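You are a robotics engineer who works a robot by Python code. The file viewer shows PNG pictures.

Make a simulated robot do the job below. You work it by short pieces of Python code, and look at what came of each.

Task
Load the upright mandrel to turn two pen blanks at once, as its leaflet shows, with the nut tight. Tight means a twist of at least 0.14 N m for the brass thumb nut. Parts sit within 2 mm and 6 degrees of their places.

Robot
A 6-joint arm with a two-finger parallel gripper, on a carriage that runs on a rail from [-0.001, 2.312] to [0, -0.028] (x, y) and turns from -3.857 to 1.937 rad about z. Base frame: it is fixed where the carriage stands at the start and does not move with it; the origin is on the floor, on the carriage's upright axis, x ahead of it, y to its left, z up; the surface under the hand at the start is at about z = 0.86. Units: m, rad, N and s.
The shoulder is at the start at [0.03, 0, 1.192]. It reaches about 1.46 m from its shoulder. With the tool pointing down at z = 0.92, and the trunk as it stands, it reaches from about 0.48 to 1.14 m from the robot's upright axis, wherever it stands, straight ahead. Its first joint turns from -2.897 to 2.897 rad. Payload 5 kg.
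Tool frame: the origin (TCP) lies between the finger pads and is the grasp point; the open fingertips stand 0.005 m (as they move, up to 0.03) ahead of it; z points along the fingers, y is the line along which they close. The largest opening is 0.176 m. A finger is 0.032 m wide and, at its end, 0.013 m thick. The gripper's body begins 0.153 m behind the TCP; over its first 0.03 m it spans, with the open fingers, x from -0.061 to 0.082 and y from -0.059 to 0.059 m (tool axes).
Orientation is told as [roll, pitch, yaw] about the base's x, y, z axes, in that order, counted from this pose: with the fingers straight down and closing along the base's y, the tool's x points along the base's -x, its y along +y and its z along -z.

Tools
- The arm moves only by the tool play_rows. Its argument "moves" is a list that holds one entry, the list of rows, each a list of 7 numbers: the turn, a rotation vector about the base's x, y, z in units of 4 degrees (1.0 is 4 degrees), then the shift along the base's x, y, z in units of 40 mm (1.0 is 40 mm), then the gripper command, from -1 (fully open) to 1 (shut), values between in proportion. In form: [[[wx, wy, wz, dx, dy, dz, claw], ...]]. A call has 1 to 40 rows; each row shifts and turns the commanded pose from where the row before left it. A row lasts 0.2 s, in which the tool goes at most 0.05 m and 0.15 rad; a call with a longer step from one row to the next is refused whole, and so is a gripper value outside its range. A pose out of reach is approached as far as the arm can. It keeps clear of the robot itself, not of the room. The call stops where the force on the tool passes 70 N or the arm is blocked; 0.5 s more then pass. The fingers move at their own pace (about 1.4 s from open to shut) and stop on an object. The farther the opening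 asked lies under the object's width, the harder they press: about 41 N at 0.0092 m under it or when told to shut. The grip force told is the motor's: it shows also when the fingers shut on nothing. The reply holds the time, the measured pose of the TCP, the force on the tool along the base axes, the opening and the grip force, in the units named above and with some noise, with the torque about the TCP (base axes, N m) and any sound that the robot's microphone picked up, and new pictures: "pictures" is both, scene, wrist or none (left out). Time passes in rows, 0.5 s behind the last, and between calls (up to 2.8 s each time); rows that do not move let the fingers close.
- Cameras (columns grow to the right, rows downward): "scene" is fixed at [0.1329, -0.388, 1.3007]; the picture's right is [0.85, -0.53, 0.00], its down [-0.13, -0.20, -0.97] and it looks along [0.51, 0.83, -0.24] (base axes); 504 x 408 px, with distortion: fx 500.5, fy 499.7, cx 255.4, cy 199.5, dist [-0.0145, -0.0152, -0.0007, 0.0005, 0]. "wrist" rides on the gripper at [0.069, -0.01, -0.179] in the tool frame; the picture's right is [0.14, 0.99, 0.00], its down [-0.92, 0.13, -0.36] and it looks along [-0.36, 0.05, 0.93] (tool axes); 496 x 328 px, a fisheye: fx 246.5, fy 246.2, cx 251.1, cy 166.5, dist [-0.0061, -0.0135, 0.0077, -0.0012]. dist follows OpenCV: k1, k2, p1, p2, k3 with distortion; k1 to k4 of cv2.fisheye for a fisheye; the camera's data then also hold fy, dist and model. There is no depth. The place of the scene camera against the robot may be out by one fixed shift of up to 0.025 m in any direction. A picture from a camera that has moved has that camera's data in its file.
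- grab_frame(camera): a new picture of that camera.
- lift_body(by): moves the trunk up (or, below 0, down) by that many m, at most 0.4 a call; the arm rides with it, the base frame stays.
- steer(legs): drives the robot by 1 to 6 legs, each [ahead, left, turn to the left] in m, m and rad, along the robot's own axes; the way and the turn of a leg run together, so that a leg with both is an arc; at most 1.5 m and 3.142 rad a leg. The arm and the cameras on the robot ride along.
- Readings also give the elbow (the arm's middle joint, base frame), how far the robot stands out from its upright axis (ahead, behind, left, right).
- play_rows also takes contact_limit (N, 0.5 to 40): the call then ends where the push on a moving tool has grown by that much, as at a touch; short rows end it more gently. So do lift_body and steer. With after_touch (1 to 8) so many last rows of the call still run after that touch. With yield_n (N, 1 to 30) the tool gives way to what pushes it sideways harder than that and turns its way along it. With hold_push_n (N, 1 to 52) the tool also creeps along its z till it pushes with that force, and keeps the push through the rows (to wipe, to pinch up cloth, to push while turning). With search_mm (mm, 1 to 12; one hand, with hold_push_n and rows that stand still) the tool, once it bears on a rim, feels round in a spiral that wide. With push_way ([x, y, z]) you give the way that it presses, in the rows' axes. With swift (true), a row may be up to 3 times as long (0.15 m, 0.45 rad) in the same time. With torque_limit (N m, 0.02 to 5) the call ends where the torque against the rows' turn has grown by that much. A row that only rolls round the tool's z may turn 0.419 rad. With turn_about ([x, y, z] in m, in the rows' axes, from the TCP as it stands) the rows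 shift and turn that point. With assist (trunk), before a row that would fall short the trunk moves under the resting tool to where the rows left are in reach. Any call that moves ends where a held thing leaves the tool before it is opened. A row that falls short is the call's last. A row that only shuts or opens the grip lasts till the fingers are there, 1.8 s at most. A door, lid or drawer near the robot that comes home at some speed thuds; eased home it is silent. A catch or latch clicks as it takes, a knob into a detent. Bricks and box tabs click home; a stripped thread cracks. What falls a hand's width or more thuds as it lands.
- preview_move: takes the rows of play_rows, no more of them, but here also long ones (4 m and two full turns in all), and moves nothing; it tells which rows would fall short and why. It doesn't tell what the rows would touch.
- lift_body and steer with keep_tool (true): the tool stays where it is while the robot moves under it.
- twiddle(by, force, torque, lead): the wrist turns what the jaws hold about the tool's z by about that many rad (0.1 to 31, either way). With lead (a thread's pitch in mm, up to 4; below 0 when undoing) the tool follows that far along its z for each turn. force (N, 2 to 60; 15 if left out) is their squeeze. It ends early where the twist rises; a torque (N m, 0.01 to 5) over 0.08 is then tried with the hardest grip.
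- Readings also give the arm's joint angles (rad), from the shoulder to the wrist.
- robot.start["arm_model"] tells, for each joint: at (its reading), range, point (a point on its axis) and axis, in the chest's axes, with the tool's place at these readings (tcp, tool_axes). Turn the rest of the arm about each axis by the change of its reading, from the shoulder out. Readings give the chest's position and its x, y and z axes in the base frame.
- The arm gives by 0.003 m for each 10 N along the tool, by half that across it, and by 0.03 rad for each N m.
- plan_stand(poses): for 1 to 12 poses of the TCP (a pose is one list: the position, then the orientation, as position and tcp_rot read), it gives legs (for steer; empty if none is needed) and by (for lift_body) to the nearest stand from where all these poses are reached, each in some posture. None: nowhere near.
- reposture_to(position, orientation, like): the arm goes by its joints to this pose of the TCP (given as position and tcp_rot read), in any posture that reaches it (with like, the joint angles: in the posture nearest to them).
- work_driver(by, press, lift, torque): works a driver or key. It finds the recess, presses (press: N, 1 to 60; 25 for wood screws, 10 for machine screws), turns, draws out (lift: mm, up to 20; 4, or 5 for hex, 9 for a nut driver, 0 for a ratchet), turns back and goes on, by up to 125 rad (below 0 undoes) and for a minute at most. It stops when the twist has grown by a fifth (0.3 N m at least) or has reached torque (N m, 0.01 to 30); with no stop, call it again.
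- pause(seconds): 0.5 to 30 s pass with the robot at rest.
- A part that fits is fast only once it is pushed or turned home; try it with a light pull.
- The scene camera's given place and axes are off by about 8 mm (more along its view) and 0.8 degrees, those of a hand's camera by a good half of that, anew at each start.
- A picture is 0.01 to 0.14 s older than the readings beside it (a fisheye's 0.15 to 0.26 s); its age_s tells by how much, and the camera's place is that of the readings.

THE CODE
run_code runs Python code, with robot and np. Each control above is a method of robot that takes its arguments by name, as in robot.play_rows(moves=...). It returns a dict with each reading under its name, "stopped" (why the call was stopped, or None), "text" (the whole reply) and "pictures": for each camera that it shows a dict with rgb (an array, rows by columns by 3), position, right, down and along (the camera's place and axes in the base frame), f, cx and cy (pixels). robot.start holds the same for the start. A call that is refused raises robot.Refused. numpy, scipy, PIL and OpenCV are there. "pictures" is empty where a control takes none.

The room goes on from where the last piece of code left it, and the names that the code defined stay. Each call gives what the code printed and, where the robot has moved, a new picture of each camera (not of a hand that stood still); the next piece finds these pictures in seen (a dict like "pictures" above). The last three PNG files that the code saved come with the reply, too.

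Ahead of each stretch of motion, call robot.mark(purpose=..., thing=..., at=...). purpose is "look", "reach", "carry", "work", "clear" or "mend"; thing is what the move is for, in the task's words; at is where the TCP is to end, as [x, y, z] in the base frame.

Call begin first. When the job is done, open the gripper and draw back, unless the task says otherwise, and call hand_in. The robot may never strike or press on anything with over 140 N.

Request:
begin()

```text
The code runs in /workdir/runs/start0.
t: 0.0
position: [0.7748, 0.0792, 1.2617]
tcp_rot: [0.0, 0.0, -0.001]
ft_force: [-0.3, -0.2, 0.5]
moment: [-0.03, -0.02, -0.03]
width: 0.176
grip_force: 0.1
joint angles: [-0.106, 0.426, 0.0, 1.611, 0.0, 1.105, 0.106]
elbow: [0.337, 0.0307, 1.762]
trunk travel left (down, up): [-0.159, 0.191]
robot x, y, heading: [0.0009, 0.0029, -0.002]
stands out: [0.837, 0.247, 2.542, 0.258]
chest position: [-0.0007, 0.0001, 1.1912]
chest axes: [[1.0, 0.0, 0.0], [0.0, 1.0, 0.0], [0.0, 0.0, 1.0]]
at 0 s; pictures: scene, wrist
```

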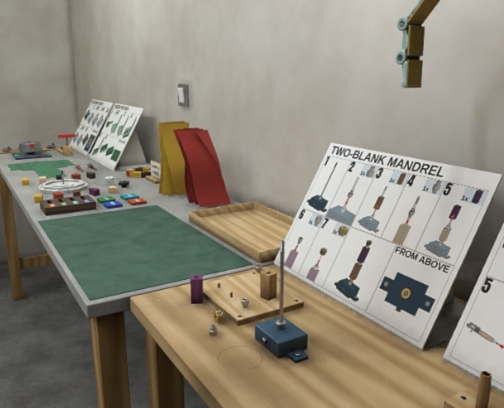

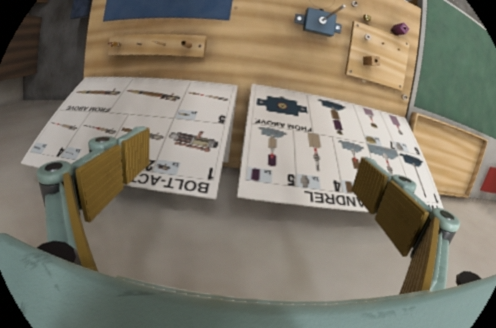

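```python
from PIL import Image
import cv2
print(robot.start.keys())
print(robot.start['text'])
print(robot.start['arm_model'])
P=robot.start['pictures']
for k,v in P.items(): print(k,{a:b for a,b in v.items() if a!='rgb'})
def crop(rgb,box,s,name):
    im=Image.fromarray(np.asarray(rgb).astype(np.uint8)).crop(box)
    im=im.resize((im.width*s,im.height*s),Image.BICUBIC); im.save(name)
fr=[robot.grab_frame(camera='scene') for i in range(3)]
print(fr[0].keys())
crop(P['scene']['rgb'],(270,130,504,360),5,'a.png')
crop(P['scene']['rgb'],(170,230,330,380),7,'b.png')
```

```text
dict_keys(['stopped', 'text', 't', 'position', 'tcp_rot', 'ft_force', 'moment', 'width', 'grip_force', 'joint angles', 'elbow', 'trunk travel left (down, up)', 'robot x, y, heading', 'stands out', 'chest position', 'chest axes', 'pictures', 'arm_model'])
t: 0.0
position: [0.7748, 0.0792, 1.2617]
tcp_rot: [0.0, 0.0, -0.001]
ft_force: [-0.3, -0.2, 0.5]
moment: [-0.03, -0.02, -0.03]
width: 0.176
grip_force: 0.1
joint angles: [-0.106, 0.426, 0.0, 1.611, 0.0, 1.105, 0.106]
elbow: [0.337, 0.0307, 1.762]
trunk travel left (down, up): [-0.159, 0.191]
robot x, y, heading: [0.0009, 0.0029, -0.002]
stands out: [0.837, 0.247, 2.542, 0.258]
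chest position: [-0.0007, 0.0001, 1.1912]
chest axes: [[1.0, 0.0, 0.0], [0.0, 1.0, 0.0], [0.0, 0.0, 1.0]]
{'at': [-0.10612, 0.42603, 0.0, 1.61024, -0.00017, 1.10514, 0.10612], 'range': [[-2.86234, 2.86234], [-1.46608, 2.05949], [0.0, 0.0], [0.03491, 2.56563], [-2.86234, 2.86234], [-2.00713, 2.00713], [-3.00197, 3.00197]], 'point': [[0.03, 0.0, -0.178], [0.03, 0.0, 0.0], [0.1101, 0.0085, 0.1775], [0.3377, 0.0328, 0.5729], [0.4916, 0.0492, 0.5455], [0.7758, 0.0794, 0.4019], [0.7758, 0.0794, 0.3319]], 'axis': [[0.0, 0.0, -1.0], [-0.1059, 0.9944, 0.0], [0.0, 0.0, 0.0], [-0.1059, 0.9944, 0.0], [0.8885, 0.0946, -0.449], [-0.106, 0.9944, -0.0001], [0.0001, -0.0001, -1.0]], 'slides': [False, False, False, False, False, False, False], 'tcp': [0.7758, 0.0794, 0.0689], 'tool_axes': [[-1.0, 0.0, -0.0001], [0.0, 1.0, -0.0001], [0.0001, -0.0001, -1.0]]}
scene {'position': array([ 0.1329, -0.388 ,  1.3007]), 'right': array([ 0.8501, -0.5266,  0.    ]), 'down': array([-0.1253, -0.2023, -0.9713]), 'along': array([ 0.5115,  0.8257, -0.2379]), 'f': 500.5, 'cx': 255.4, 'cy': 199.5, 'fy': 499.7, 'dist': array([-0.0145, -0.0152, -0.0007,  0.0005,  0.    ]), 'model': 'radial', 'age_s': 0.017}
wrist {'position': array([0.7054, 0.0689, 1.4414]), 'right': array([-1.377e-01,  9.905e-01, -1.000e-04]), 'down': array([0.9231, 0.1284, 0.3624]), 'along': array([ 0.3589,  0.0498, -0.9321]), 'f': 246.5, 'cx': 251.1, 'cy': 166.5, 'fy': 246.2, 'dist': array([-0.0061, -0.0135,  0.0077, -0.0012]), 'model': 'fisheye', 'age_s': 0.236}
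dict_keys(['stopped', 'text', 'taken', 'pictures'])
at 0 s; pictures: a.png, b.png
```

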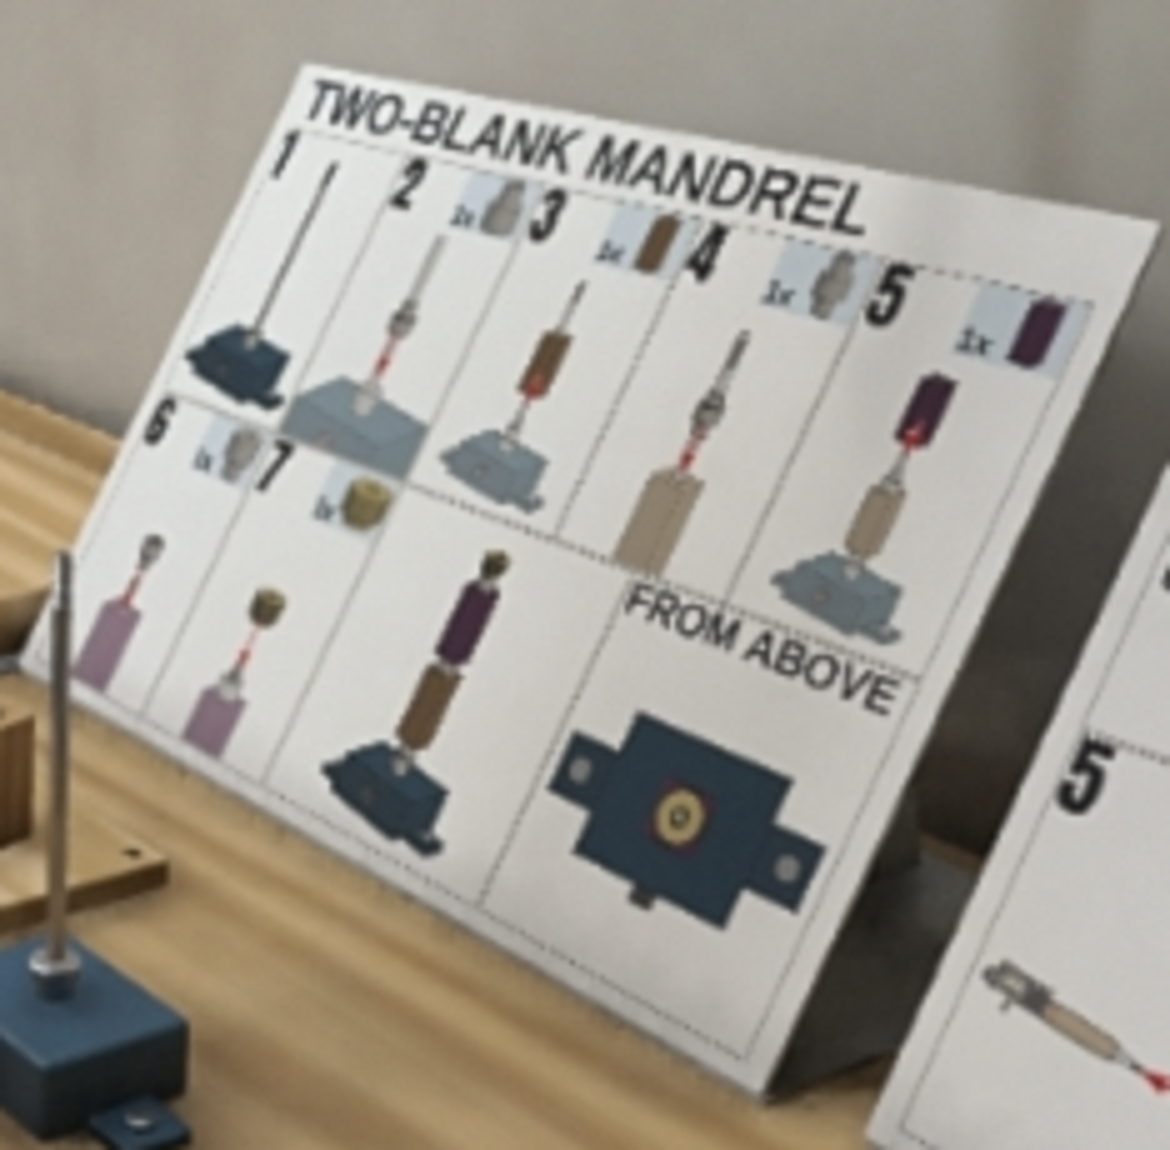

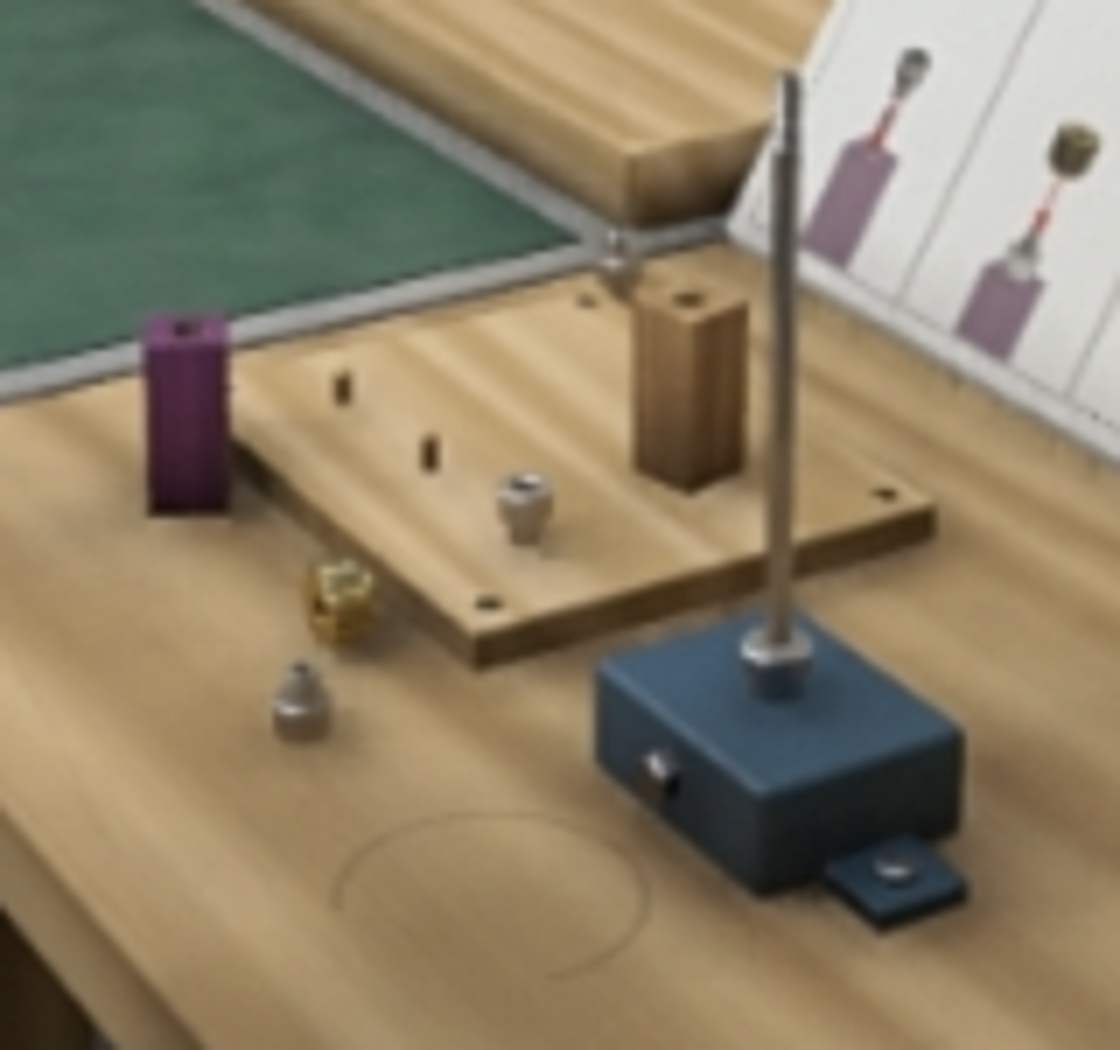

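```python
def grab(cam,n=8):
    fs=[robot.grab_frame(camera=cam)['pictures'][cam] for i in range(n)]
    d=dict(fs[-1]); d['rgb']=np.mean([f['rgb'].astype(float) for f in fs],0)
    for k in ['position','right','down','along']:
        d[k]=np.mean([f[k] for f in fs],0)
    return d
import time
t0=time.time()
S0=grab('scene',16); W0=grab('wrist',16)
print(time.time()-t0)
print(fr[0]['text'])
def crop(rgb,box,s,name,grid=0):
    im=Image.fromarray(np.clip(np.asarray(rgb),0,255).astype(np.uint8)).crop(box)
    im=im.resize((im.width*s,im.height*s),Image.LANCZOS)
    if grid:
        from PIL import ImageDraw
        dr=ImageDraw.Draw(im)
        for x in range((box[0]//grid+1)*grid,box[2],grid):
            X=(x-box[0]+.5)*s; dr.line([(X,0),(X,8)],fill=(255,255,0)); dr.text((X+2,8),str(x),fill=(255,255,0))
        for y in range((box[1]//grid+1)*grid,box[3],grid):
            Y=(y-box[1]+.5)*s; dr.line([(0,Y),(8,Y)],fill=(255,255,0)); dr.text((10,Y-4),str(y),fill=(255,255,0))
    im.save(name); return im
crop(S0['rgb'],(185,255,285,345),12,'a.png',10)
crop(W0['rgb'],(285,0,425,100),8,'b.png',10)
crop(S0['rgb'],(280,150,490,320),6,'c.png')
```

```text
10.63141655921936
taken
at 0 s; pictures: a.png, b.png, c.png
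```

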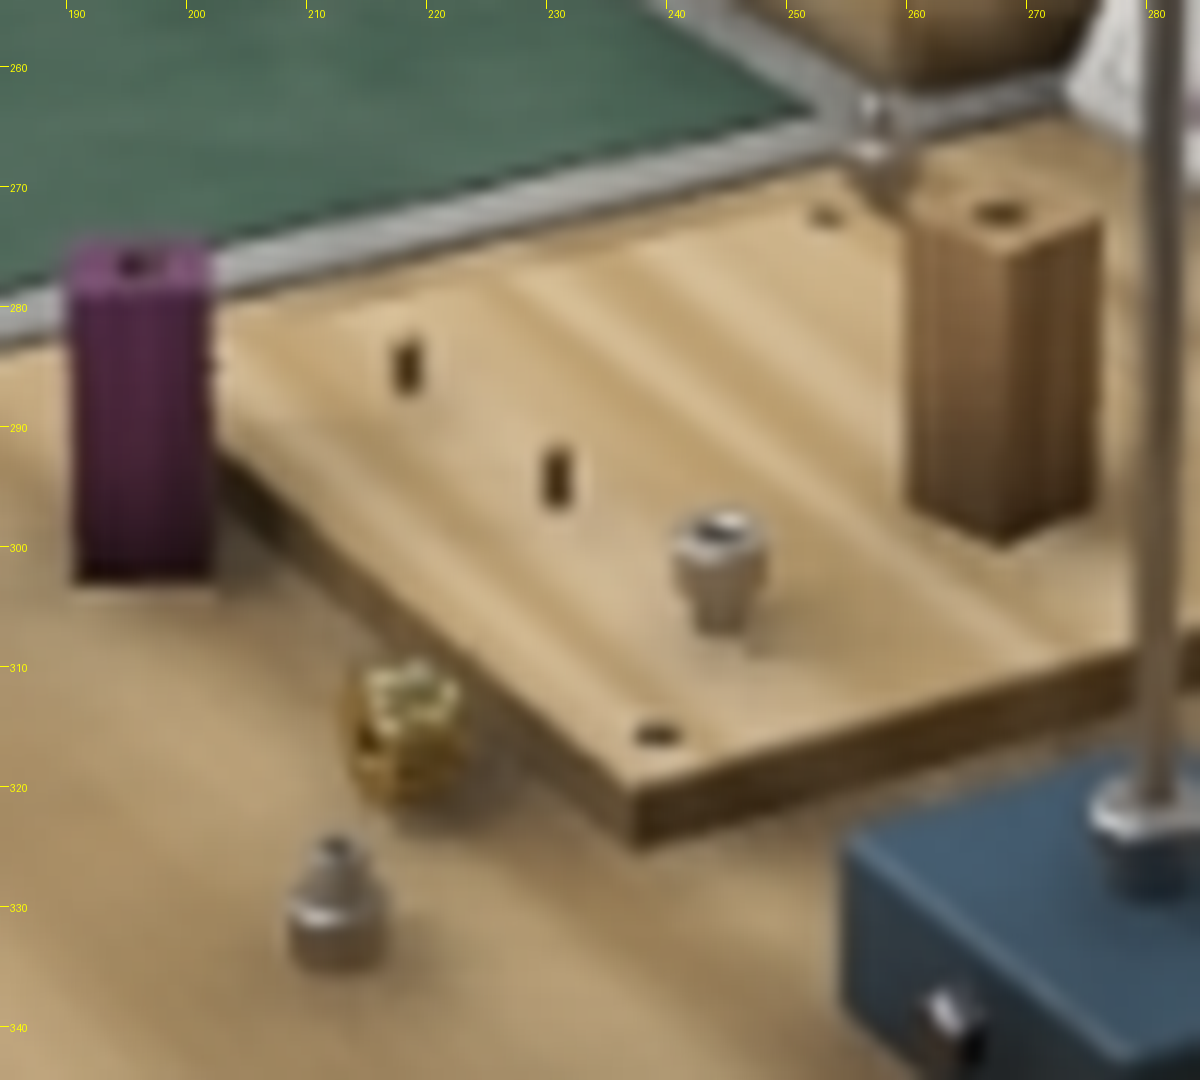

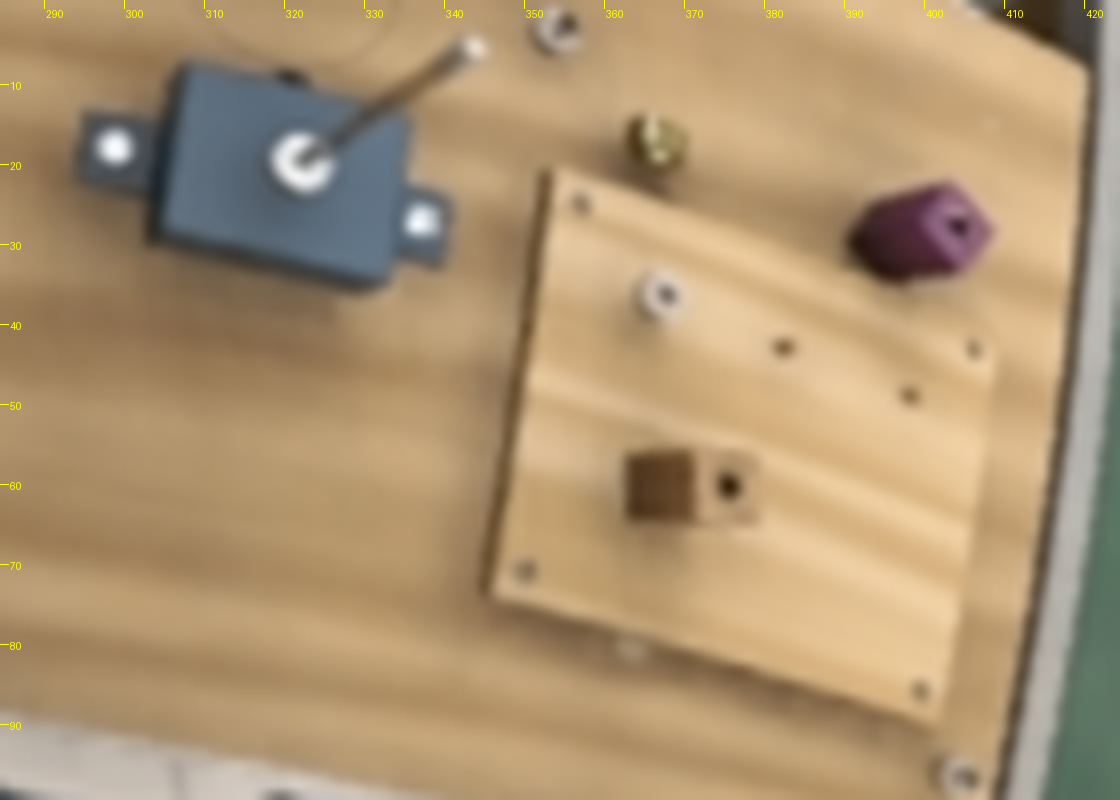

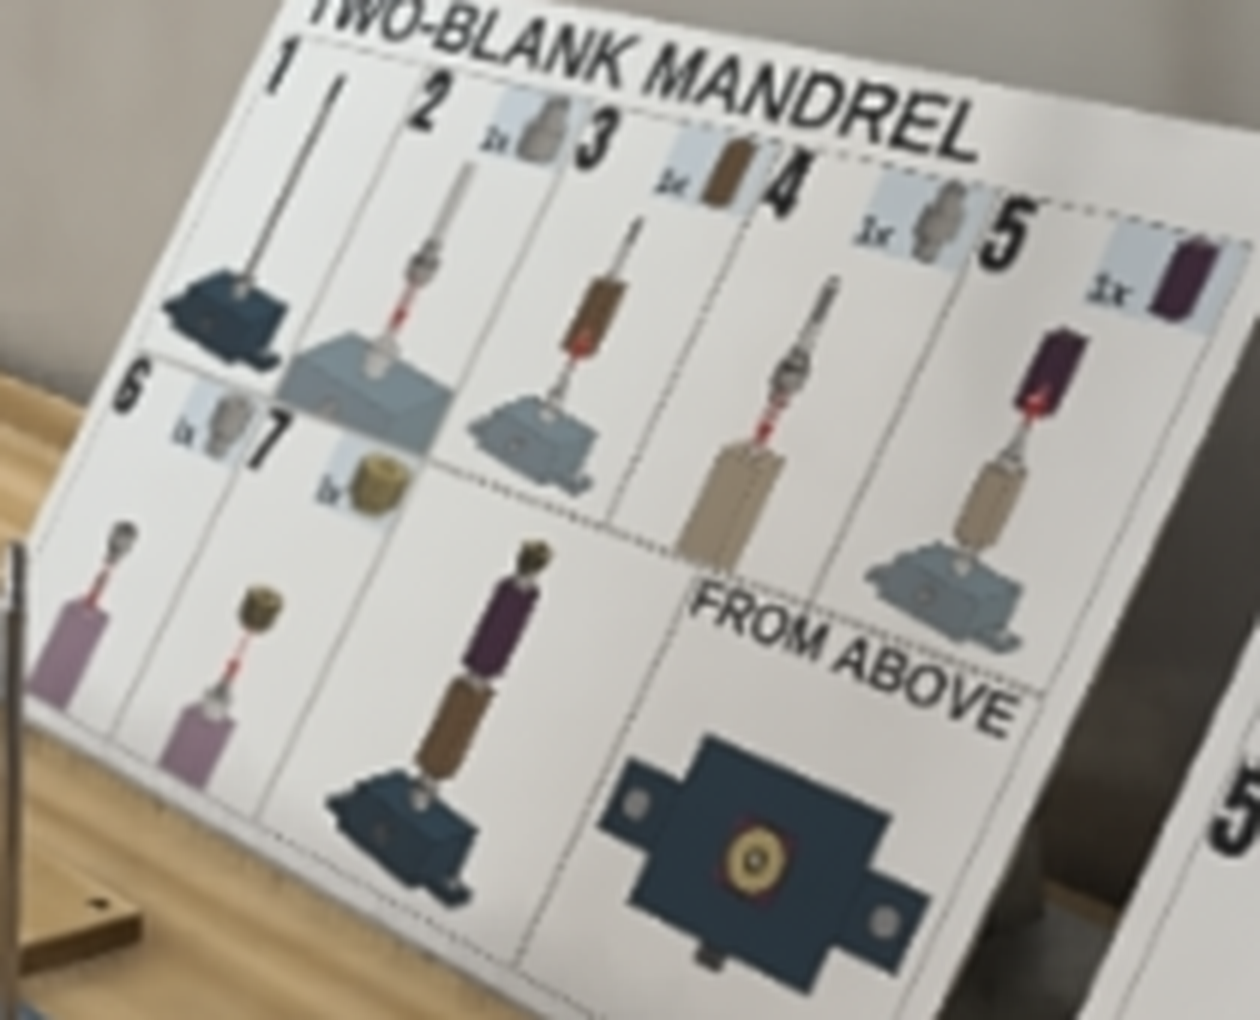

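```python
from scipy.spatial.transform import Rotation as Rot
from scipy.optimize import least_squares
np.set_printoptions(precision=4,suppress=True,linewidth=160)
def Kof(c): return np.array([[c['f'],0,c['cx']],[0,c['fy'],c['cy']],[0,0,1.]])
def Rof(c):
    M=np.array([c['right'],c['down'],c['along']]).T
    u,s,vt=np.linalg.svd(M); return u@vt
def ray(c,uv):
    p=np.array(uv,float).reshape(-1,1,2)
    if c['model']=='fisheye': n=cv2.fisheye.undistortPoints(p,Kof(c),np.array(c['dist']))
    else: n=cv2.undistortPoints(p,Kof(c),np.array(c['dist']))
    n=n.reshape(-1,2); d=np.c_[n,np.ones(len(n))]@Rof(c).T
    d/=np.linalg.norm(d,axis=1)[:,None]
    return d[0] if np.ndim(uv)==1 else d
def projc(c,Xc):
    if c['model']=='fisheye':
        r=np.hypot(Xc[:,0],Xc[:,1]); th=np.arctan2(r,Xc[:,2]); k=c['dist']
        td=th*(1+k[0]*th**2+k[1]*th**4+k[2]*th**6+k[3]*th**8)
        s=td/np.maximum(r,1e-12)
        return np.c_[c['f']*Xc[:,0]*s+c['cx'],c['fy']*Xc[:,1]*s+c['cy']]
    return cv2.projectPoints(Xc.reshape(-1,1,3),np.zeros(3),np.zeros(3),Kof(c),np.array(c['dist']))[0].reshape(-1,2)
def proj(c,X):
    Xc=(np.atleast_2d(np.array(X,float))-c['position'])@Rof(c)
    o=projc(c,Xc); return o[0] if np.ndim(X)==1 else o
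def tri(obs):
    A=np.zeros((3,3));b=np.zeros(3)
    for c,uv in obs:
        d=ray(c,uv);M=np.eye(3)-np.outer(d,d);A+=M;b+=M@c['position']
    X=np.linalg.solve(A,b); return X,[proj(c,X)-uv for c,uv in obs]
def onz(c,uv,z):
    d=ray(c,uv); return c['position']+d*(z-c['position'][2])/d[2]
pts={'b1top':((212.4,325.2),(355.2,2.3)),'nut':((218.7,312.3),(367,16.5)),'purple':((196,276.5),(404.2,27.6)),'b3top':((244.2,298.7),(367.7,36.2)),
'brown':((267.9,272.2),(375.6,60.1)),'b2top':((257.7,263),(405.3,96.6)),'rodtop':((282,240.5),(343.7,5.3)),'collar':((280.5,321.7),(322.4,19.3)),
'scr1':((239.2,315.6),(357,24.8)),'scr2':((253.2,272.5),(399.5,85.8)),'scr3':((296,300),(350.2,70.7)),'bolt':((297.4,353.3),(298.8,17.8))}
for k,(a,b) in pts.items(): print(k,*tri([(S0,a),(W0,b)]))
```

```text
b1top [0.4746 0.2853 0.8973] [array([4.2989, 2.7016]), array([ 2.8022, -1.6855])]
nut [0.5029 0.3178 0.8998] [array([3.8156, 2.4162]), array([ 2.6286, -1.5146])]
purple [0.5043 0.407  0.9328] [array([4.2876, 3.1804]), array([ 3.2816, -1.7737])]
b3top [0.5557 0.3199 0.912 ] [array([3.7333, 2.1842]), array([ 2.7126, -1.5117])]
brown [0.6129 0.3307 0.947 ] [array([3.5356, 1.9587]), array([ 2.8129, -1.4944])]
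b2top [0.6694 0.4539 0.9124] [array([3.6922, 2.179 ]), array([ 3.0195, -1.4532])]
rodtop [0.5536 0.2033 1.0556] [array([3.7945, 2.1327]), array([ 3.2072, -1.9177])]
collar [0.5515 0.2034 0.9214] [array([2.9345, 1.3997]), array([ 1.952 , -1.1563])]
scr1 [0.5315 0.2962 0.8956] [array([3.8206, 2.2068]), array([ 2.6211, -1.5073])]
scr2 [0.6471 0.4364 0.9018] [array([3.639 , 2.1501]), array([ 2.8967, -1.4305])]
scr3 [0.6485 0.2927 0.8991] [array([2.7431, 1.2361]), array([ 2.0026, -1.083 ])]
bolt [0.5517 0.1577 0.8888] [array([3.0061, 1.2529]), array([ 1.8093, -1.0924])]
at 0 s; pictures: none, as the robot has not moved
```

```python
fs=[robot.grab_frame(camera='wrist')['pictures']['wrist'] for i in range(5)]
for f in fs: print(f['position'],f['right'],f['along'],f['age_s'])
print(np.std([f['rgb'].astype(float) for f in fs],0).mean())
for k,z in [('b1top',.877),('nut',.875),('purple',.91),('b3top',.887),('brown',.92),('b2top',.885),('collar',.9),('rodtop',1.04)]:
    print(k,onz(W0,pts[k][1],z))
def claw(w): return float(np.clip(1-2*w/0.176,-1,1))
r=robot.preview_move(moves=[[[0,0,0,(0.46-.775)/.04,(.30-.079)/.04,(1.1-1.262)/.04,0.5],[0,0,0,0,0,(0.89-1.1)/.04,0.5]]])
print(r['text'])
crop(W0['rgb'],(0,0,496,328),3,'a.png',20)
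crop(S0['rgb'],(0,0,504,408),3,'b.png',20)
```

```text
[0.7054 0.0689 1.4414] [-0.1377  0.9905 -0.0001] [ 0.3589  0.0498 -0.9321] 0.236
[0.7054 0.0689 1.4414] [-0.1377  0.9905 -0.0001] [ 0.3589  0.0498 -0.9321] 0.236
[0.7054 0.0689 1.4414] [-0.1377  0.9905 -0.0001] [ 0.3589  0.0498 -0.9321] 0.236
[0.7054 0.0689 1.4414] [-0.1377  0.9905 -0.0001] [ 0.3589  0.0498 -0.9321] 0.236
[0.7054 0.0689 1.4414] [-0.1377  0.9905 -0.0001] [ 0.3589  0.0498 -0.9321] 0.236
4.378179680082022
b1top [0.4732 0.2865 0.877 ]
nut [0.5003 0.3224 0.875 ]
purple [0.5039 0.4126 0.91  ]
b3top [0.5548 0.325  0.887 ]
brown [0.6135 0.3383 0.92  ]
b2top [0.6738 0.4648 0.885 ]
collar [0.5492 0.2049 0.9   ]
rodtop [0.553  0.2034 1.04  ]
would fall short: row 1, 2 (row 1: the arm would meet the robot's body; short by 0.1 m and 0.0 rad; another posture of the arm reaches the last pose; with assist the robot looks for a place from which the rows are in reach)
at 0 s; pictures: scene, wrist, a.png, b.png
```

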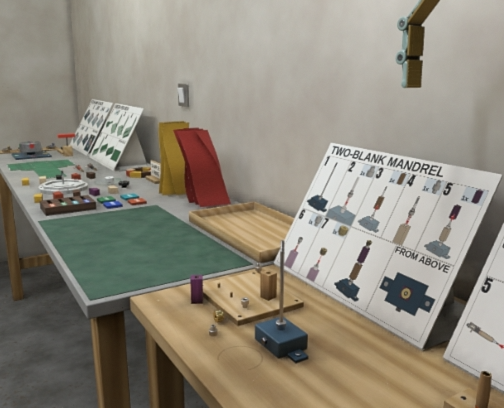

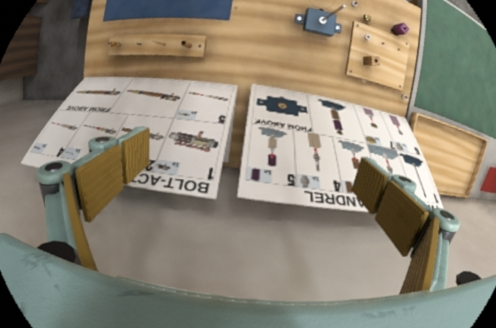

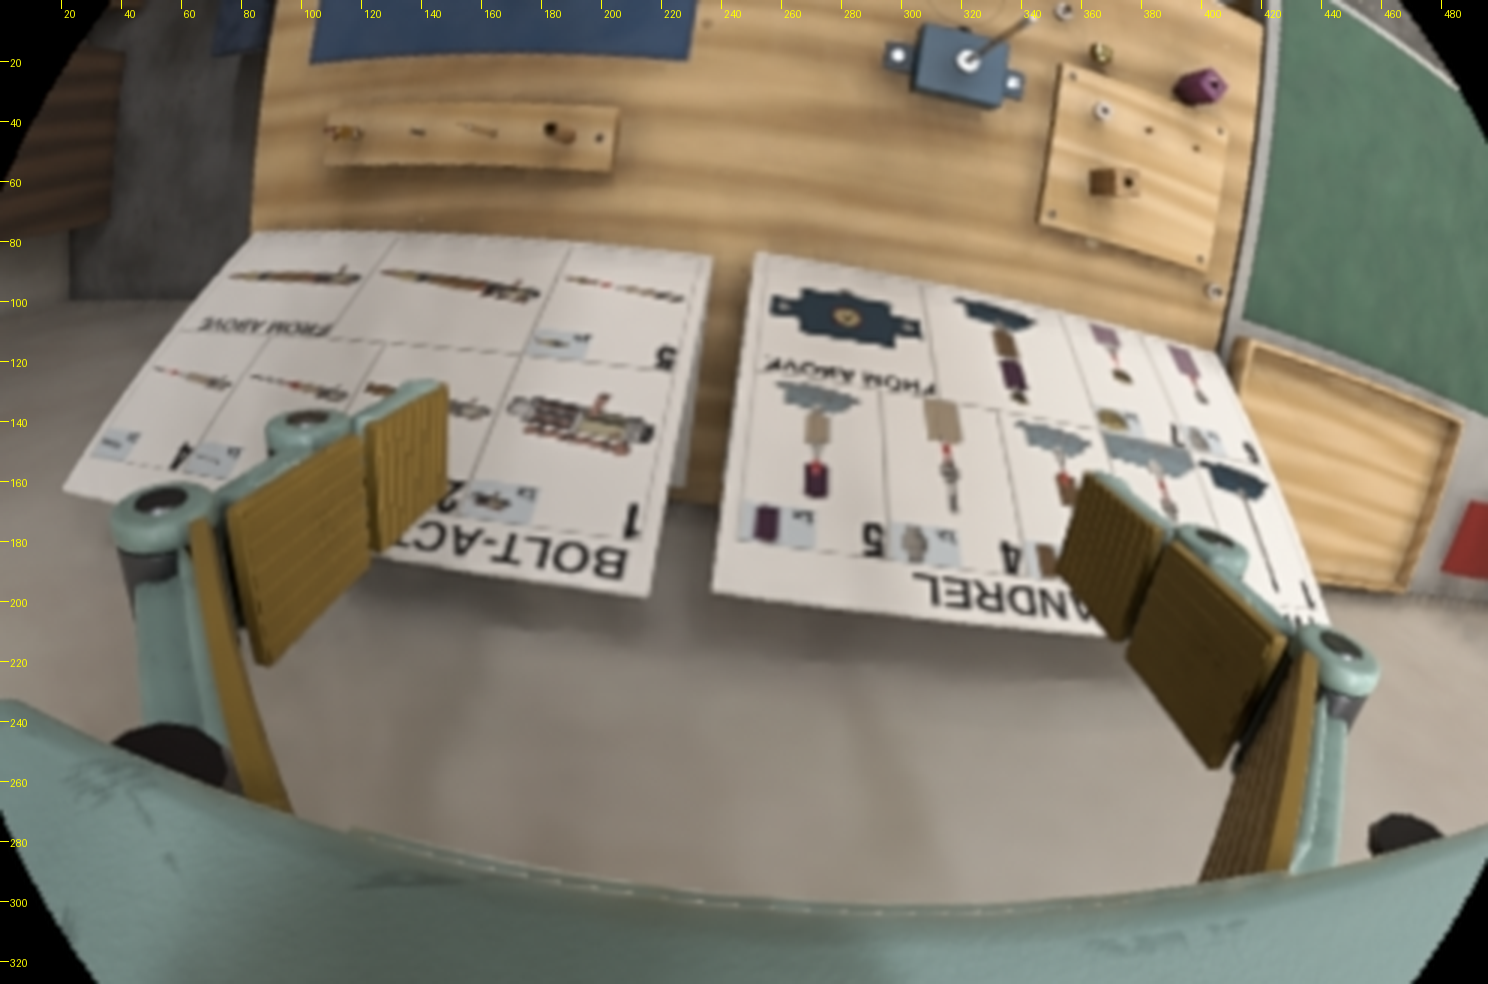

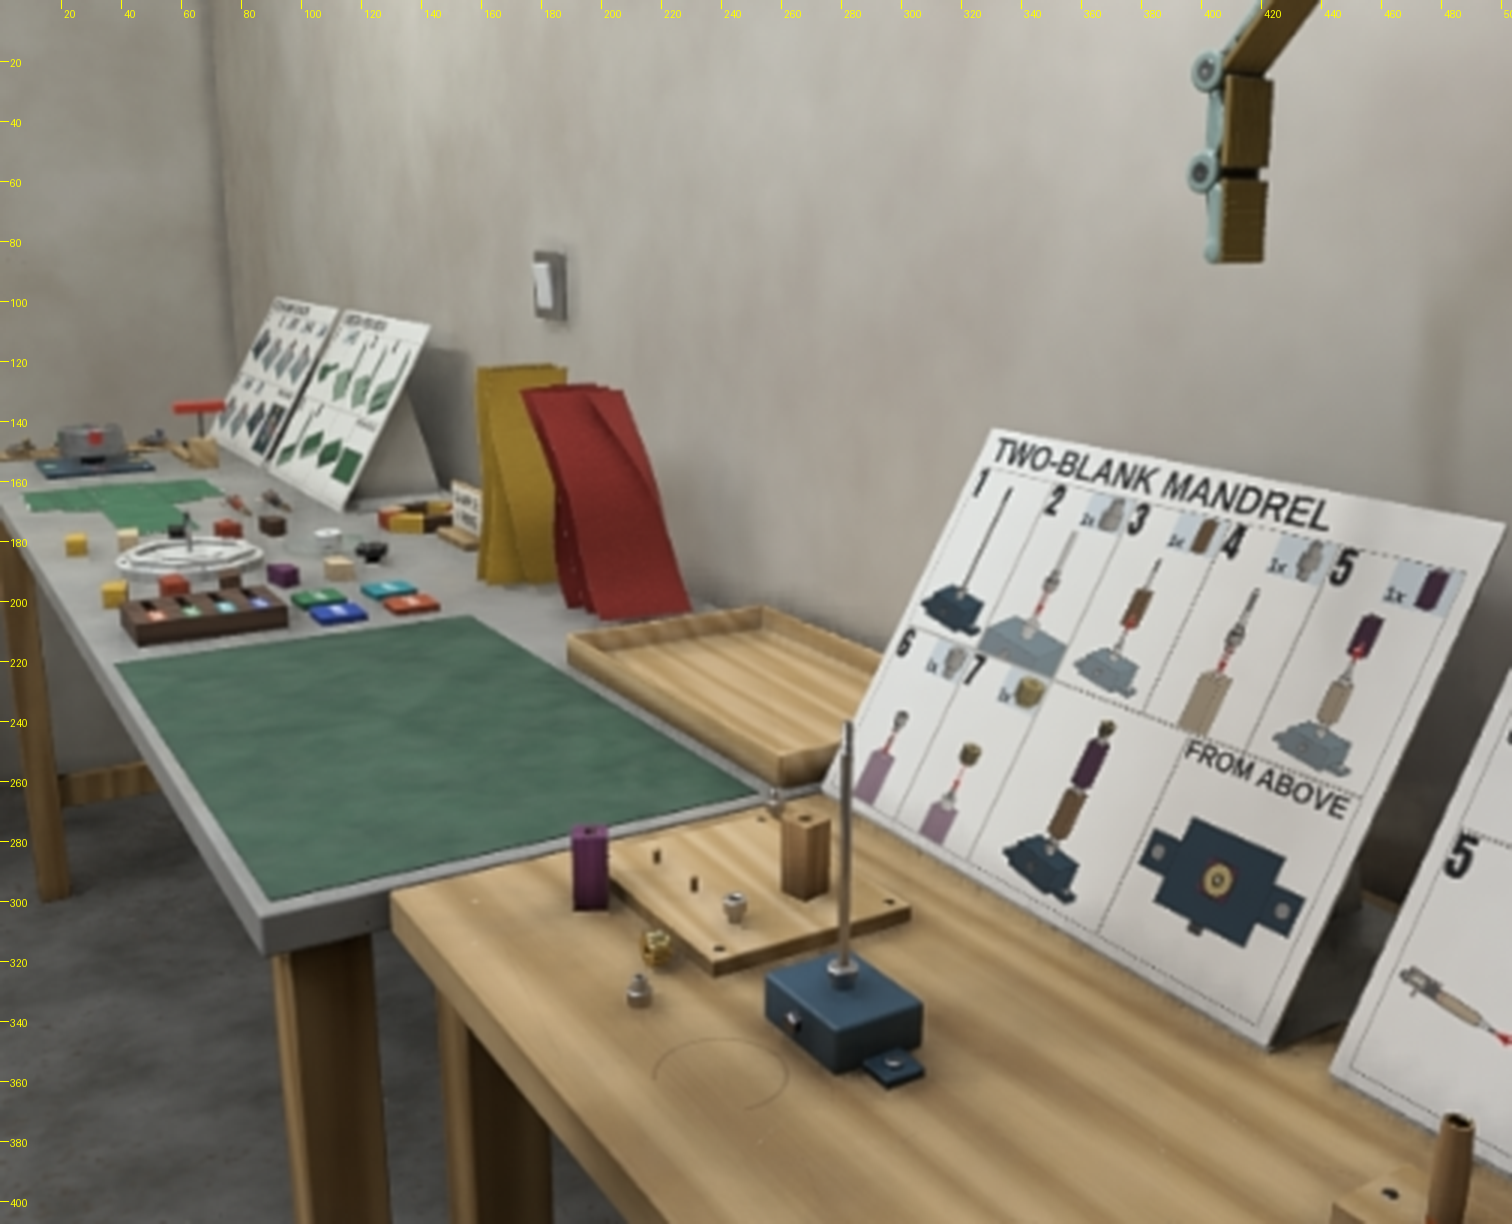

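```python
p0=np.array([0.7748,0.0792,1.2617])
def prev(ps,yaws=None,p=None):
    p=p0 if p is None else p; rows=[]; y=0
    for i,q in enumerate(ps):
        q=np.array(q); yy=0 if yaws is None else yaws[i]
        rows.append([0,0,(yy-y)/4,*((q-p)/.04),0.5]); p=q; y=yy
    return robot.preview_move(moves=[rows])['text']
for ps in [[(.553,.203,1.15)],[(.553,.203,1.09),(.553,.203,.93)],[(.47,.287,1.1)],[(.47,.287,1.0)],[(.47,.287,.89)],[(.5,.41,1.1)],[(.67,.46,1.1),(.67,.46,.89)],[(.6,.2,1.2)]]:
    print(ps,prev(ps))
poses=[[.553,.203,1.11,0,0,0],[.553,.203,.93,0,0,0],[.47,.287,.89,0,0,0],[.47,.287,1.08,0,0,0],[.5,.41,.92,0,0,0],[.674,.465,.89,0,0,0]]
print(robot.plan_stand(poses=poses))
```

```text
[(0.553, 0.203, 1.15)] every row is in reach
[(0.553, 0.203, 1.09), (0.553, 0.203, 0.93)] every row is in reach
[(0.47, 0.287, 1.1)] would fall short: row 1 (row 1: the arm would meet the robot's body; short by 0.083 m and 0.0 rad; the last pose is in reach with the trunk moved by 0.1 m; with assist the robot looks for a place from which the rows are in reach)
[(0.47, 0.287, 1.0)] every row is in reach
[(0.47, 0.287, 0.89)] every row is in reach
[(0.5, 0.41, 1.1)] would fall short: row 1 (row 1: the arm would meet the robot's body; short by 0.125 m and 0.0 rad; the last pose is in reach with the trunk moved by 0.05 m; with assist the robot looks for a place from which the rows are in reach)
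[(0.67, 0.46, 1.1), (0.67, 0.46, 0.89)] every row is in reach
[(0.6, 0.2, 1.2)] every row is in reach
{'stopped': None, 'text': 'legs: []\nby: 0.1', 'legs': [], 'by': 0.1, 'pictures': {}}
at 0 s; pictures: scene, wrist
```

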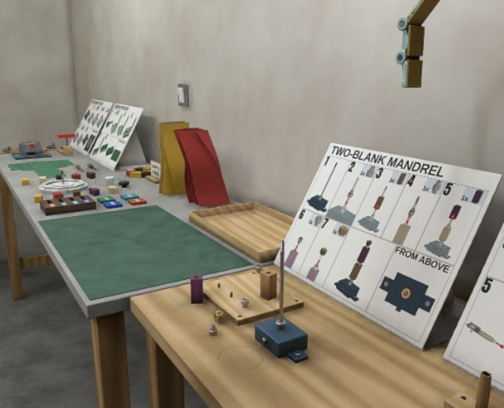

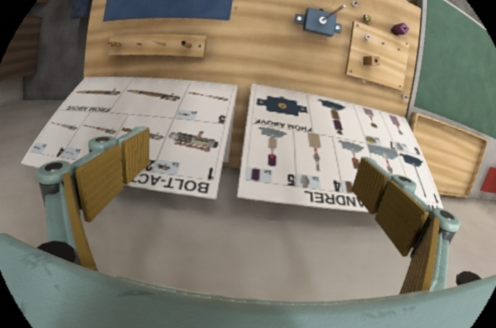

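```python
import re
for z in [1.15,1.1,1.05,1.0]:
    print('z',z)
    for x in [.47,.5,.55,.6]:
        s=''
        for y in [.2,.25,.29,.33,.37,.41,.46]:
            t=prev([(.6,.2,1.2),(x,y,z)])
            s+=' ok  ' if t.startswith('every') else ' %s'%re.search(r'short by ([\d.]+)',t).group(1)
        print(x,s)
```

```text
z 1.15
0.47  ok   0.031 0.081 0.116 0.15 0.182 0.225
0.5  ok   0.023 0.066 0.099 0.132 0.166 0.21
0.55  ok   ok   0.033 0.064 0.1 0.137 0.184
0.6  ok   ok   ok   ok   ok   ok   ok  
z 1.1
0.47  ok   0.058 0.097 0.129 0.158 0.19 0.232
0.5  ok   0.032 0.073 0.105 0.137 0.172 0.212
0.55  ok   ok   ok   ok   0.077 0.121 0.173
0.6  ok   ok   ok   ok   ok   ok   ok  
z 1.05
0.47  ok   0.04 0.1 0.133 0.167 0.197 0.238
0.5  ok   ok   ok   0.09 0.131 0.168 0.214
0.55  ok   ok   ok   ok   ok   ok   ok  
0.6  ok   ok   ok   ok   ok   ok   ok  
z 1.0
0.47  ok   ok   ok   ok   0.15 0.195 0.24
0.5  ok   ok   ok   ok   ok   ok   ok  
0.55  ok   ok   ok   ok   ok   ok   ok  
0.6  ok   ok   ok   ok   ok   ok   ok
at 0 s; pictures: scene, wrist
```

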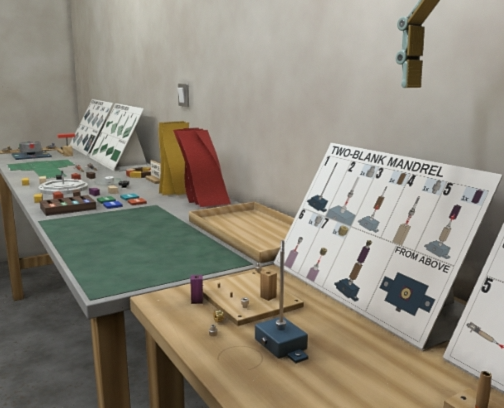

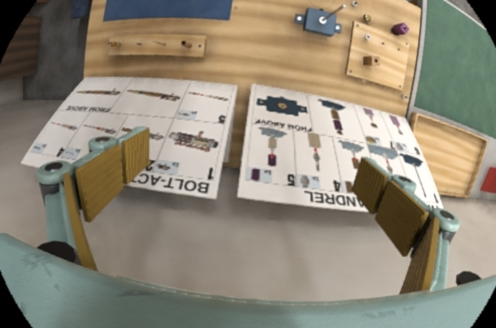

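```python
for by in [0.1,0.13,0.15]:
    path=[(.56,.21,1.15),(.47,.287,1.07),(.47,.287,.885),(.48,.28,1.06),(.553,.203,1.1),(.553,.203,.92),(.553,.203,1.1),(.61,.34,1.07),(.61,.34,.92),(.674,.465,1.0),(.674,.465,.885),(.553,.203,1.13),(.5,.41,1.1),(.5,.41,.9),(.5,.32,1.1),(.5,.32,.88)]
    print(by,prev([(x,y,z-by) for x,y,z in path]))
```

```text
0.1 every row is in reach
0.13 every row is in reach
0.15 every row is in reach
at 0 s; pictures: scene, wrist
```

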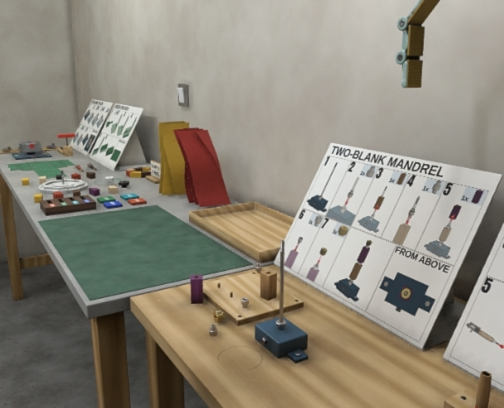

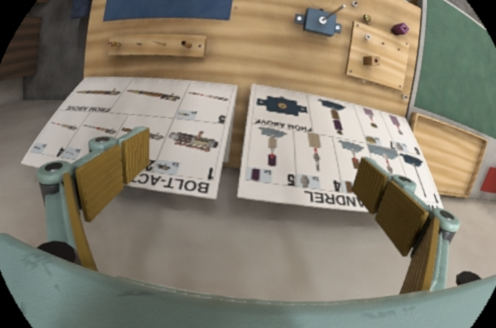

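```python
R0=np.diag([-1.,1,-1])
class St: pass
st=St(); st.p=p0.copy(); st.yaw=0.; st.c=-1.; st.r=robot.start; LOG=[]
def show(r):
    print('t',r['t'],'pos',r['position'],'rot',r['tcp_rot'],'F',r['ft_force'],'M',r['moment'],'w',r['width'],'g',r['grip_force'],'stop',r['stopped'])
    ex={k:v for k,v in r.items() if k not in robot.start}
    if ex: print(ex)
def mkrows(ways,yaw=None,w=None,v=0.16,n=None,blend=0.04,wfrac=(0,0.6)):
    P=[st.p]+[np.array(q,float) for q in ways]
    pts=[P[0]]
    for i in range(1,len(P)-1):
        a,b,c=P[i-1],P[i],P[i+1]
        la,lc=np.linalg.norm(b-a),np.linalg.norm(c-b); d=min(blend,la*.5,lc*.5)
        A=b+(a-b)/la*d; C=b+(c-b)/lc*d
        for t in np.linspace(0,1,12): pts.append((1-t)**2*A+2*t*(1-t)*b+t*t*C)
    pts.append(P[-1]); pts=np.array(pts)
    s=np.r_[0,np.cumsum(np.linalg.norm(np.diff(pts,axis=0),axis=1))]; L=s[-1]
    dy=0 if yaw is None else yaw-st.yaw
    if n is None: n=int(max(3,np.ceil(1.5*L/(v*.2)),np.ceil(1.5*abs(dy)/7.)))
    n=min(n,40)
    u=np.linspace(0,1,n+1); f=3*u**2-2*u**3
    Q=np.array([np.interp(f*L,s,pts[:,k]) for k in range(3)]).T
    c1=st.c if w is None else claw(w)
    rows=[]
    for i in range(n):
        g=np.clip((u[i+1]-wfrac[0])/(wfrac[1]-wfrac[0]),0,1)
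        rows.append([0,0,float(dy*(f[i+1]-f[i])/4),*map(float,(Q[i+1]-Q[i])/.04),float(st.c+(c1-st.c)*g)])
    return rows,P[-1],st.yaw+dy,c1
def go(ways,yaw=None,w=None,v=0.16,n=None,blend=0.04,wfrac=(0,0.6),still=0,**kw):
    rows,p,y,c=mkrows(ways,yaw,w,v,n,blend,wfrac)
    rows+= [[0,0,0,0,0,0,c]]*still
    t=robot.preview_move(moves=[rows])['text']
    if not t.startswith('every'): print('NOT MOVED',t); raise RuntimeError(t)
    r=robot.play_rows(moves=[rows],**kw); st.r=r; st.p=p; st.yaw=y; st.c=c
    if r['stopped']: st.p=np.array(r['position']); st.yaw=np.degrees(r['tcp_rot'][2])
    LOG.append((st.p.copy(),st.yaw,r)); print('cmd',st.p,st.yaw); show(r); return r
V={}
def snap(name,n=8,scene=True):
    V[name]=dict(w=grab('wrist',n),s=grab('scene',n) if scene else None,r=st.r,p=st.p.copy(),yaw=st.yaw); return V[name]
V['0']=dict(w=W0,s=S0,r=robot.start,p=p0.copy(),yaw=0)
robot.mark(purpose='reach',thing='bottom bushing',at=[0.473,0.287,0.892])
r=robot.lift_body(by=0.13,keep_tool=True); print(r['text'])
st.p=np.array(r['position']); st.r=r
go([(.553,.205,1.12)],w=0.04,v=0.2,still=1)
v=snap('1'); print(st.r['text']); print({a:b for a,b in v['w'].items() if a!='rgb'})
crop(v['w']['rgb'],(0,0,496,328),3,'a.png',20)
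```

```text
t: 2.6
position: [0.7755, 0.0802, 1.2605]
tcp_rot: [0.0, 0.0, -0.001]
ft_force: [0.1, -0.8, -0.2]
moment: [-0.01, 0.0, 0.0]
width: 0.176
grip_force: 0.2
joint angles: [-0.106, 0.52, 0.0, 1.752, 0.0, 0.869, 0.106]
elbow: [0.3896, 0.036, 1.8648]
trunk travel left (down, up): [-0.289, 0.061]
robot x, y, heading: [0.0009, 0.0029, -0.002]
stands out: [0.837, 0.247, 2.542, 0.258]
chest position: [-0.0009, -0.0008, 1.3221]
chest axes: [[1.0, 0.0, 0.0], [0.0, 1.0, 0.0], [0.0, 0.0, 1.0]]
cmd [0.553 0.205 1.12 ] 0.0
t 5.3 pos [0.5523, 0.2048, 1.1208] rot [-0.002, 0.0, -0.003] F [0.7, -0.4, 0.5] M [0.0, 0.0, -0.01] w 0.04 g 0.1 stop None
{"joints allow a turn about the tool's z of": [2.618, -3.316]}
t: 5.3
position: [0.5523, 0.2048, 1.1208]
tcp_rot: [-0.002, 0.0, -0.003]
ft_force: [0.7, -0.4, 0.5]
moment: [0.0, 0.0, -0.01]
width: 0.04
grip_force: 0.1
joint angles: [-0.375, 0.489, 0.0, 2.274, -0.005, 0.379, 0.382]
elbow: [0.3485, 0.1301, 1.8755]
joints allow a turn about the tool's z of: [2.618, -3.316]
trunk travel left (down, up): [-0.289, 0.061]
robot x, y, heading: [0.0009, 0.0029, -0.002]
stands out: [0.619, 0.247, 2.542, 0.258]
chest position: [-0.0008, -0.0008, 1.3221]
chest axes: [[1.0, 0.0, -0.0001], [0.0, 1.0, 0.0], [0.0001, 0.0, 1.0]]
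{'position': array([0.4818, 0.196 , 1.2984]), 'right': array([-0.1356,  0.9908, -0.0011]), 'down': array([0.9232, 0.1268, 0.3628]), 'along': array([ 0.3596,  0.0483, -0.9319]), 'f': 246.5, 'cx': 251.1, 'cy': 166.5, 'fy': 246.2, 'dist': array([-0.0061, -0.0135,  0.0077, -0.0012]), 'model': 'fisheye', 'age_s': 0.253}
at 5 s; pictures: scene, wrist, a.png
```

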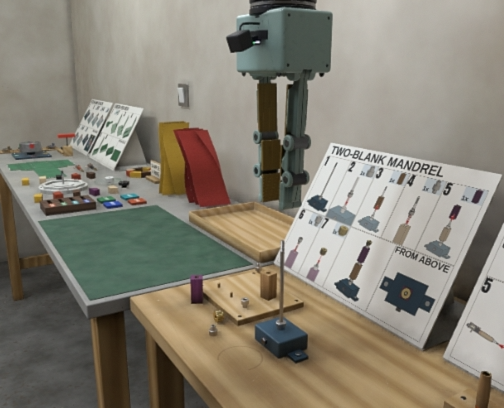

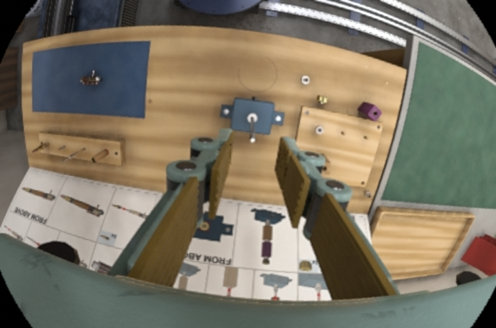

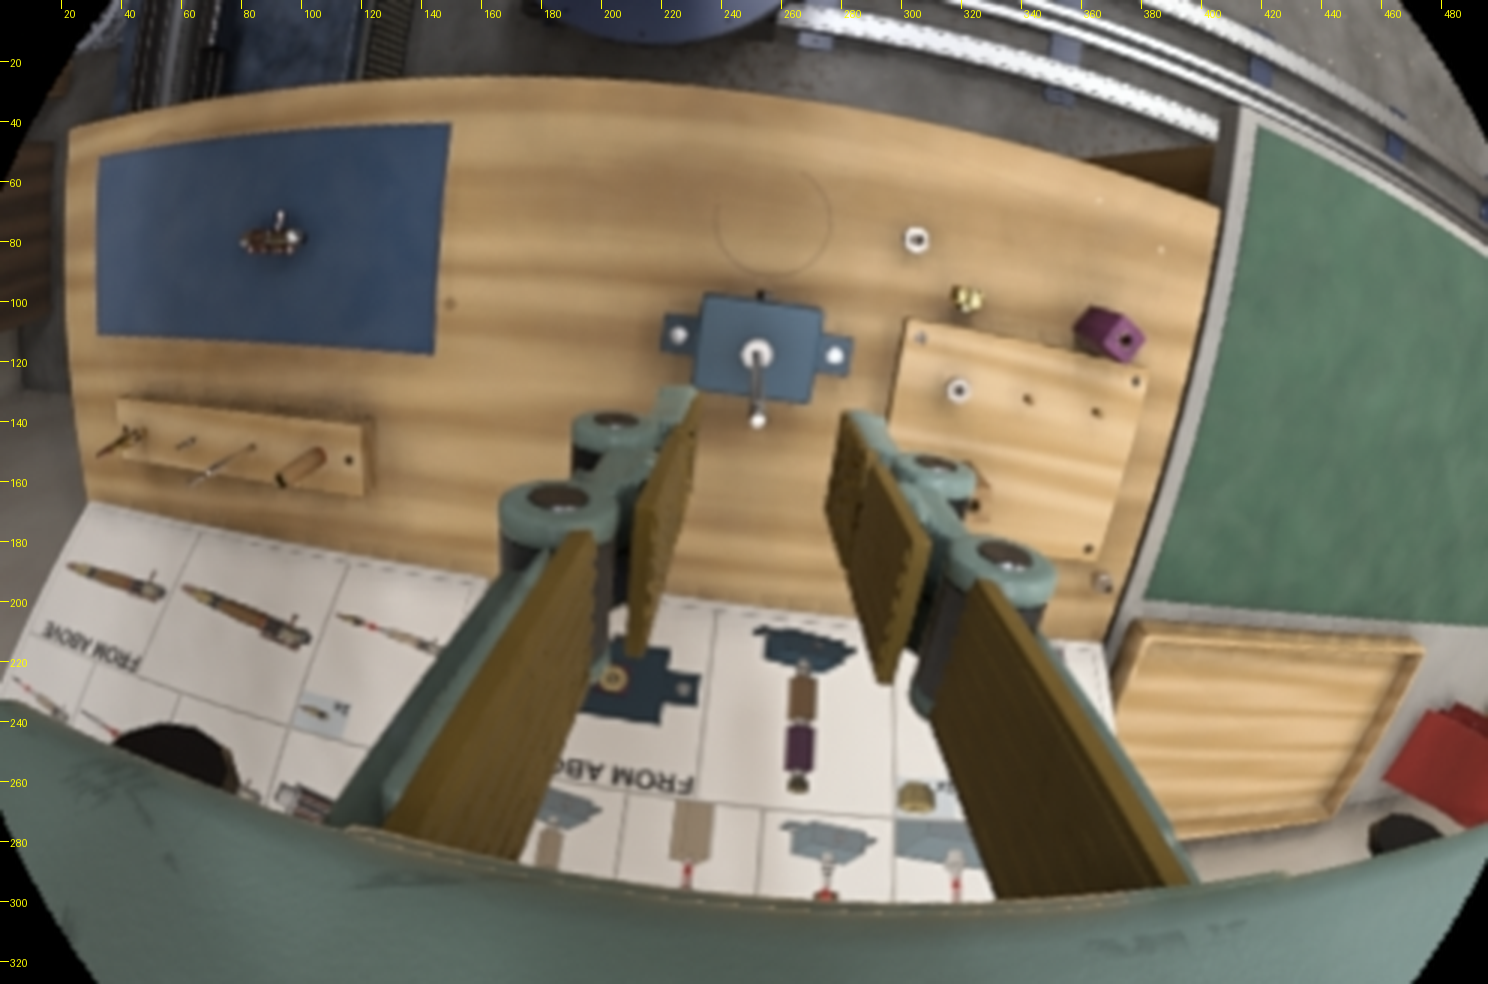

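```python
print(onz(V['1']['w'],(305,79),.872))
go([(.49,.27,1.08),(.474,.287,0.99)],v=0.16,still=1,blend=0.06)
v=snap('2'); print({a:b for a,b in v['w'].items() if a!='rgb'})
crop(v['w']['rgb'],(0,0,496,328),3,'a.png',20)
crop(V['1']['w']['rgb'],(210,60,390,210),7,'b.png',10)
```

```text
[0.4734 0.288  0.872 ]
cmd [0.474 0.287 0.99 ] 0.0
t 7.5 pos [0.4732, 0.2884, 0.9902] rot [-0.002, 0.001, -0.003] F [0.2, -0.3, 0.4] M [-0.04, -0.07, -0.02] w 0.04 g 0.1 stop None
{"joints allow a turn about the tool's z of": [2.618, -3.665]}
{'position': array([0.4032, 0.2775, 1.1694]), 'right': array([-0.1368,  0.9906, -0.0037]), 'down': array([0.9245, 0.129 , 0.3586]), 'along': array([ 0.3557,  0.0457, -0.9335]), 'f': 246.5, 'cx': 251.1, 'cy': 166.5, 'fy': 246.2, 'dist': array([-0.0061, -0.0135,  0.0077, -0.0012]), 'model': 'fisheye', 'age_s': 0.259}
at 7 s; pictures: scene, wrist, a.png, b.png
```

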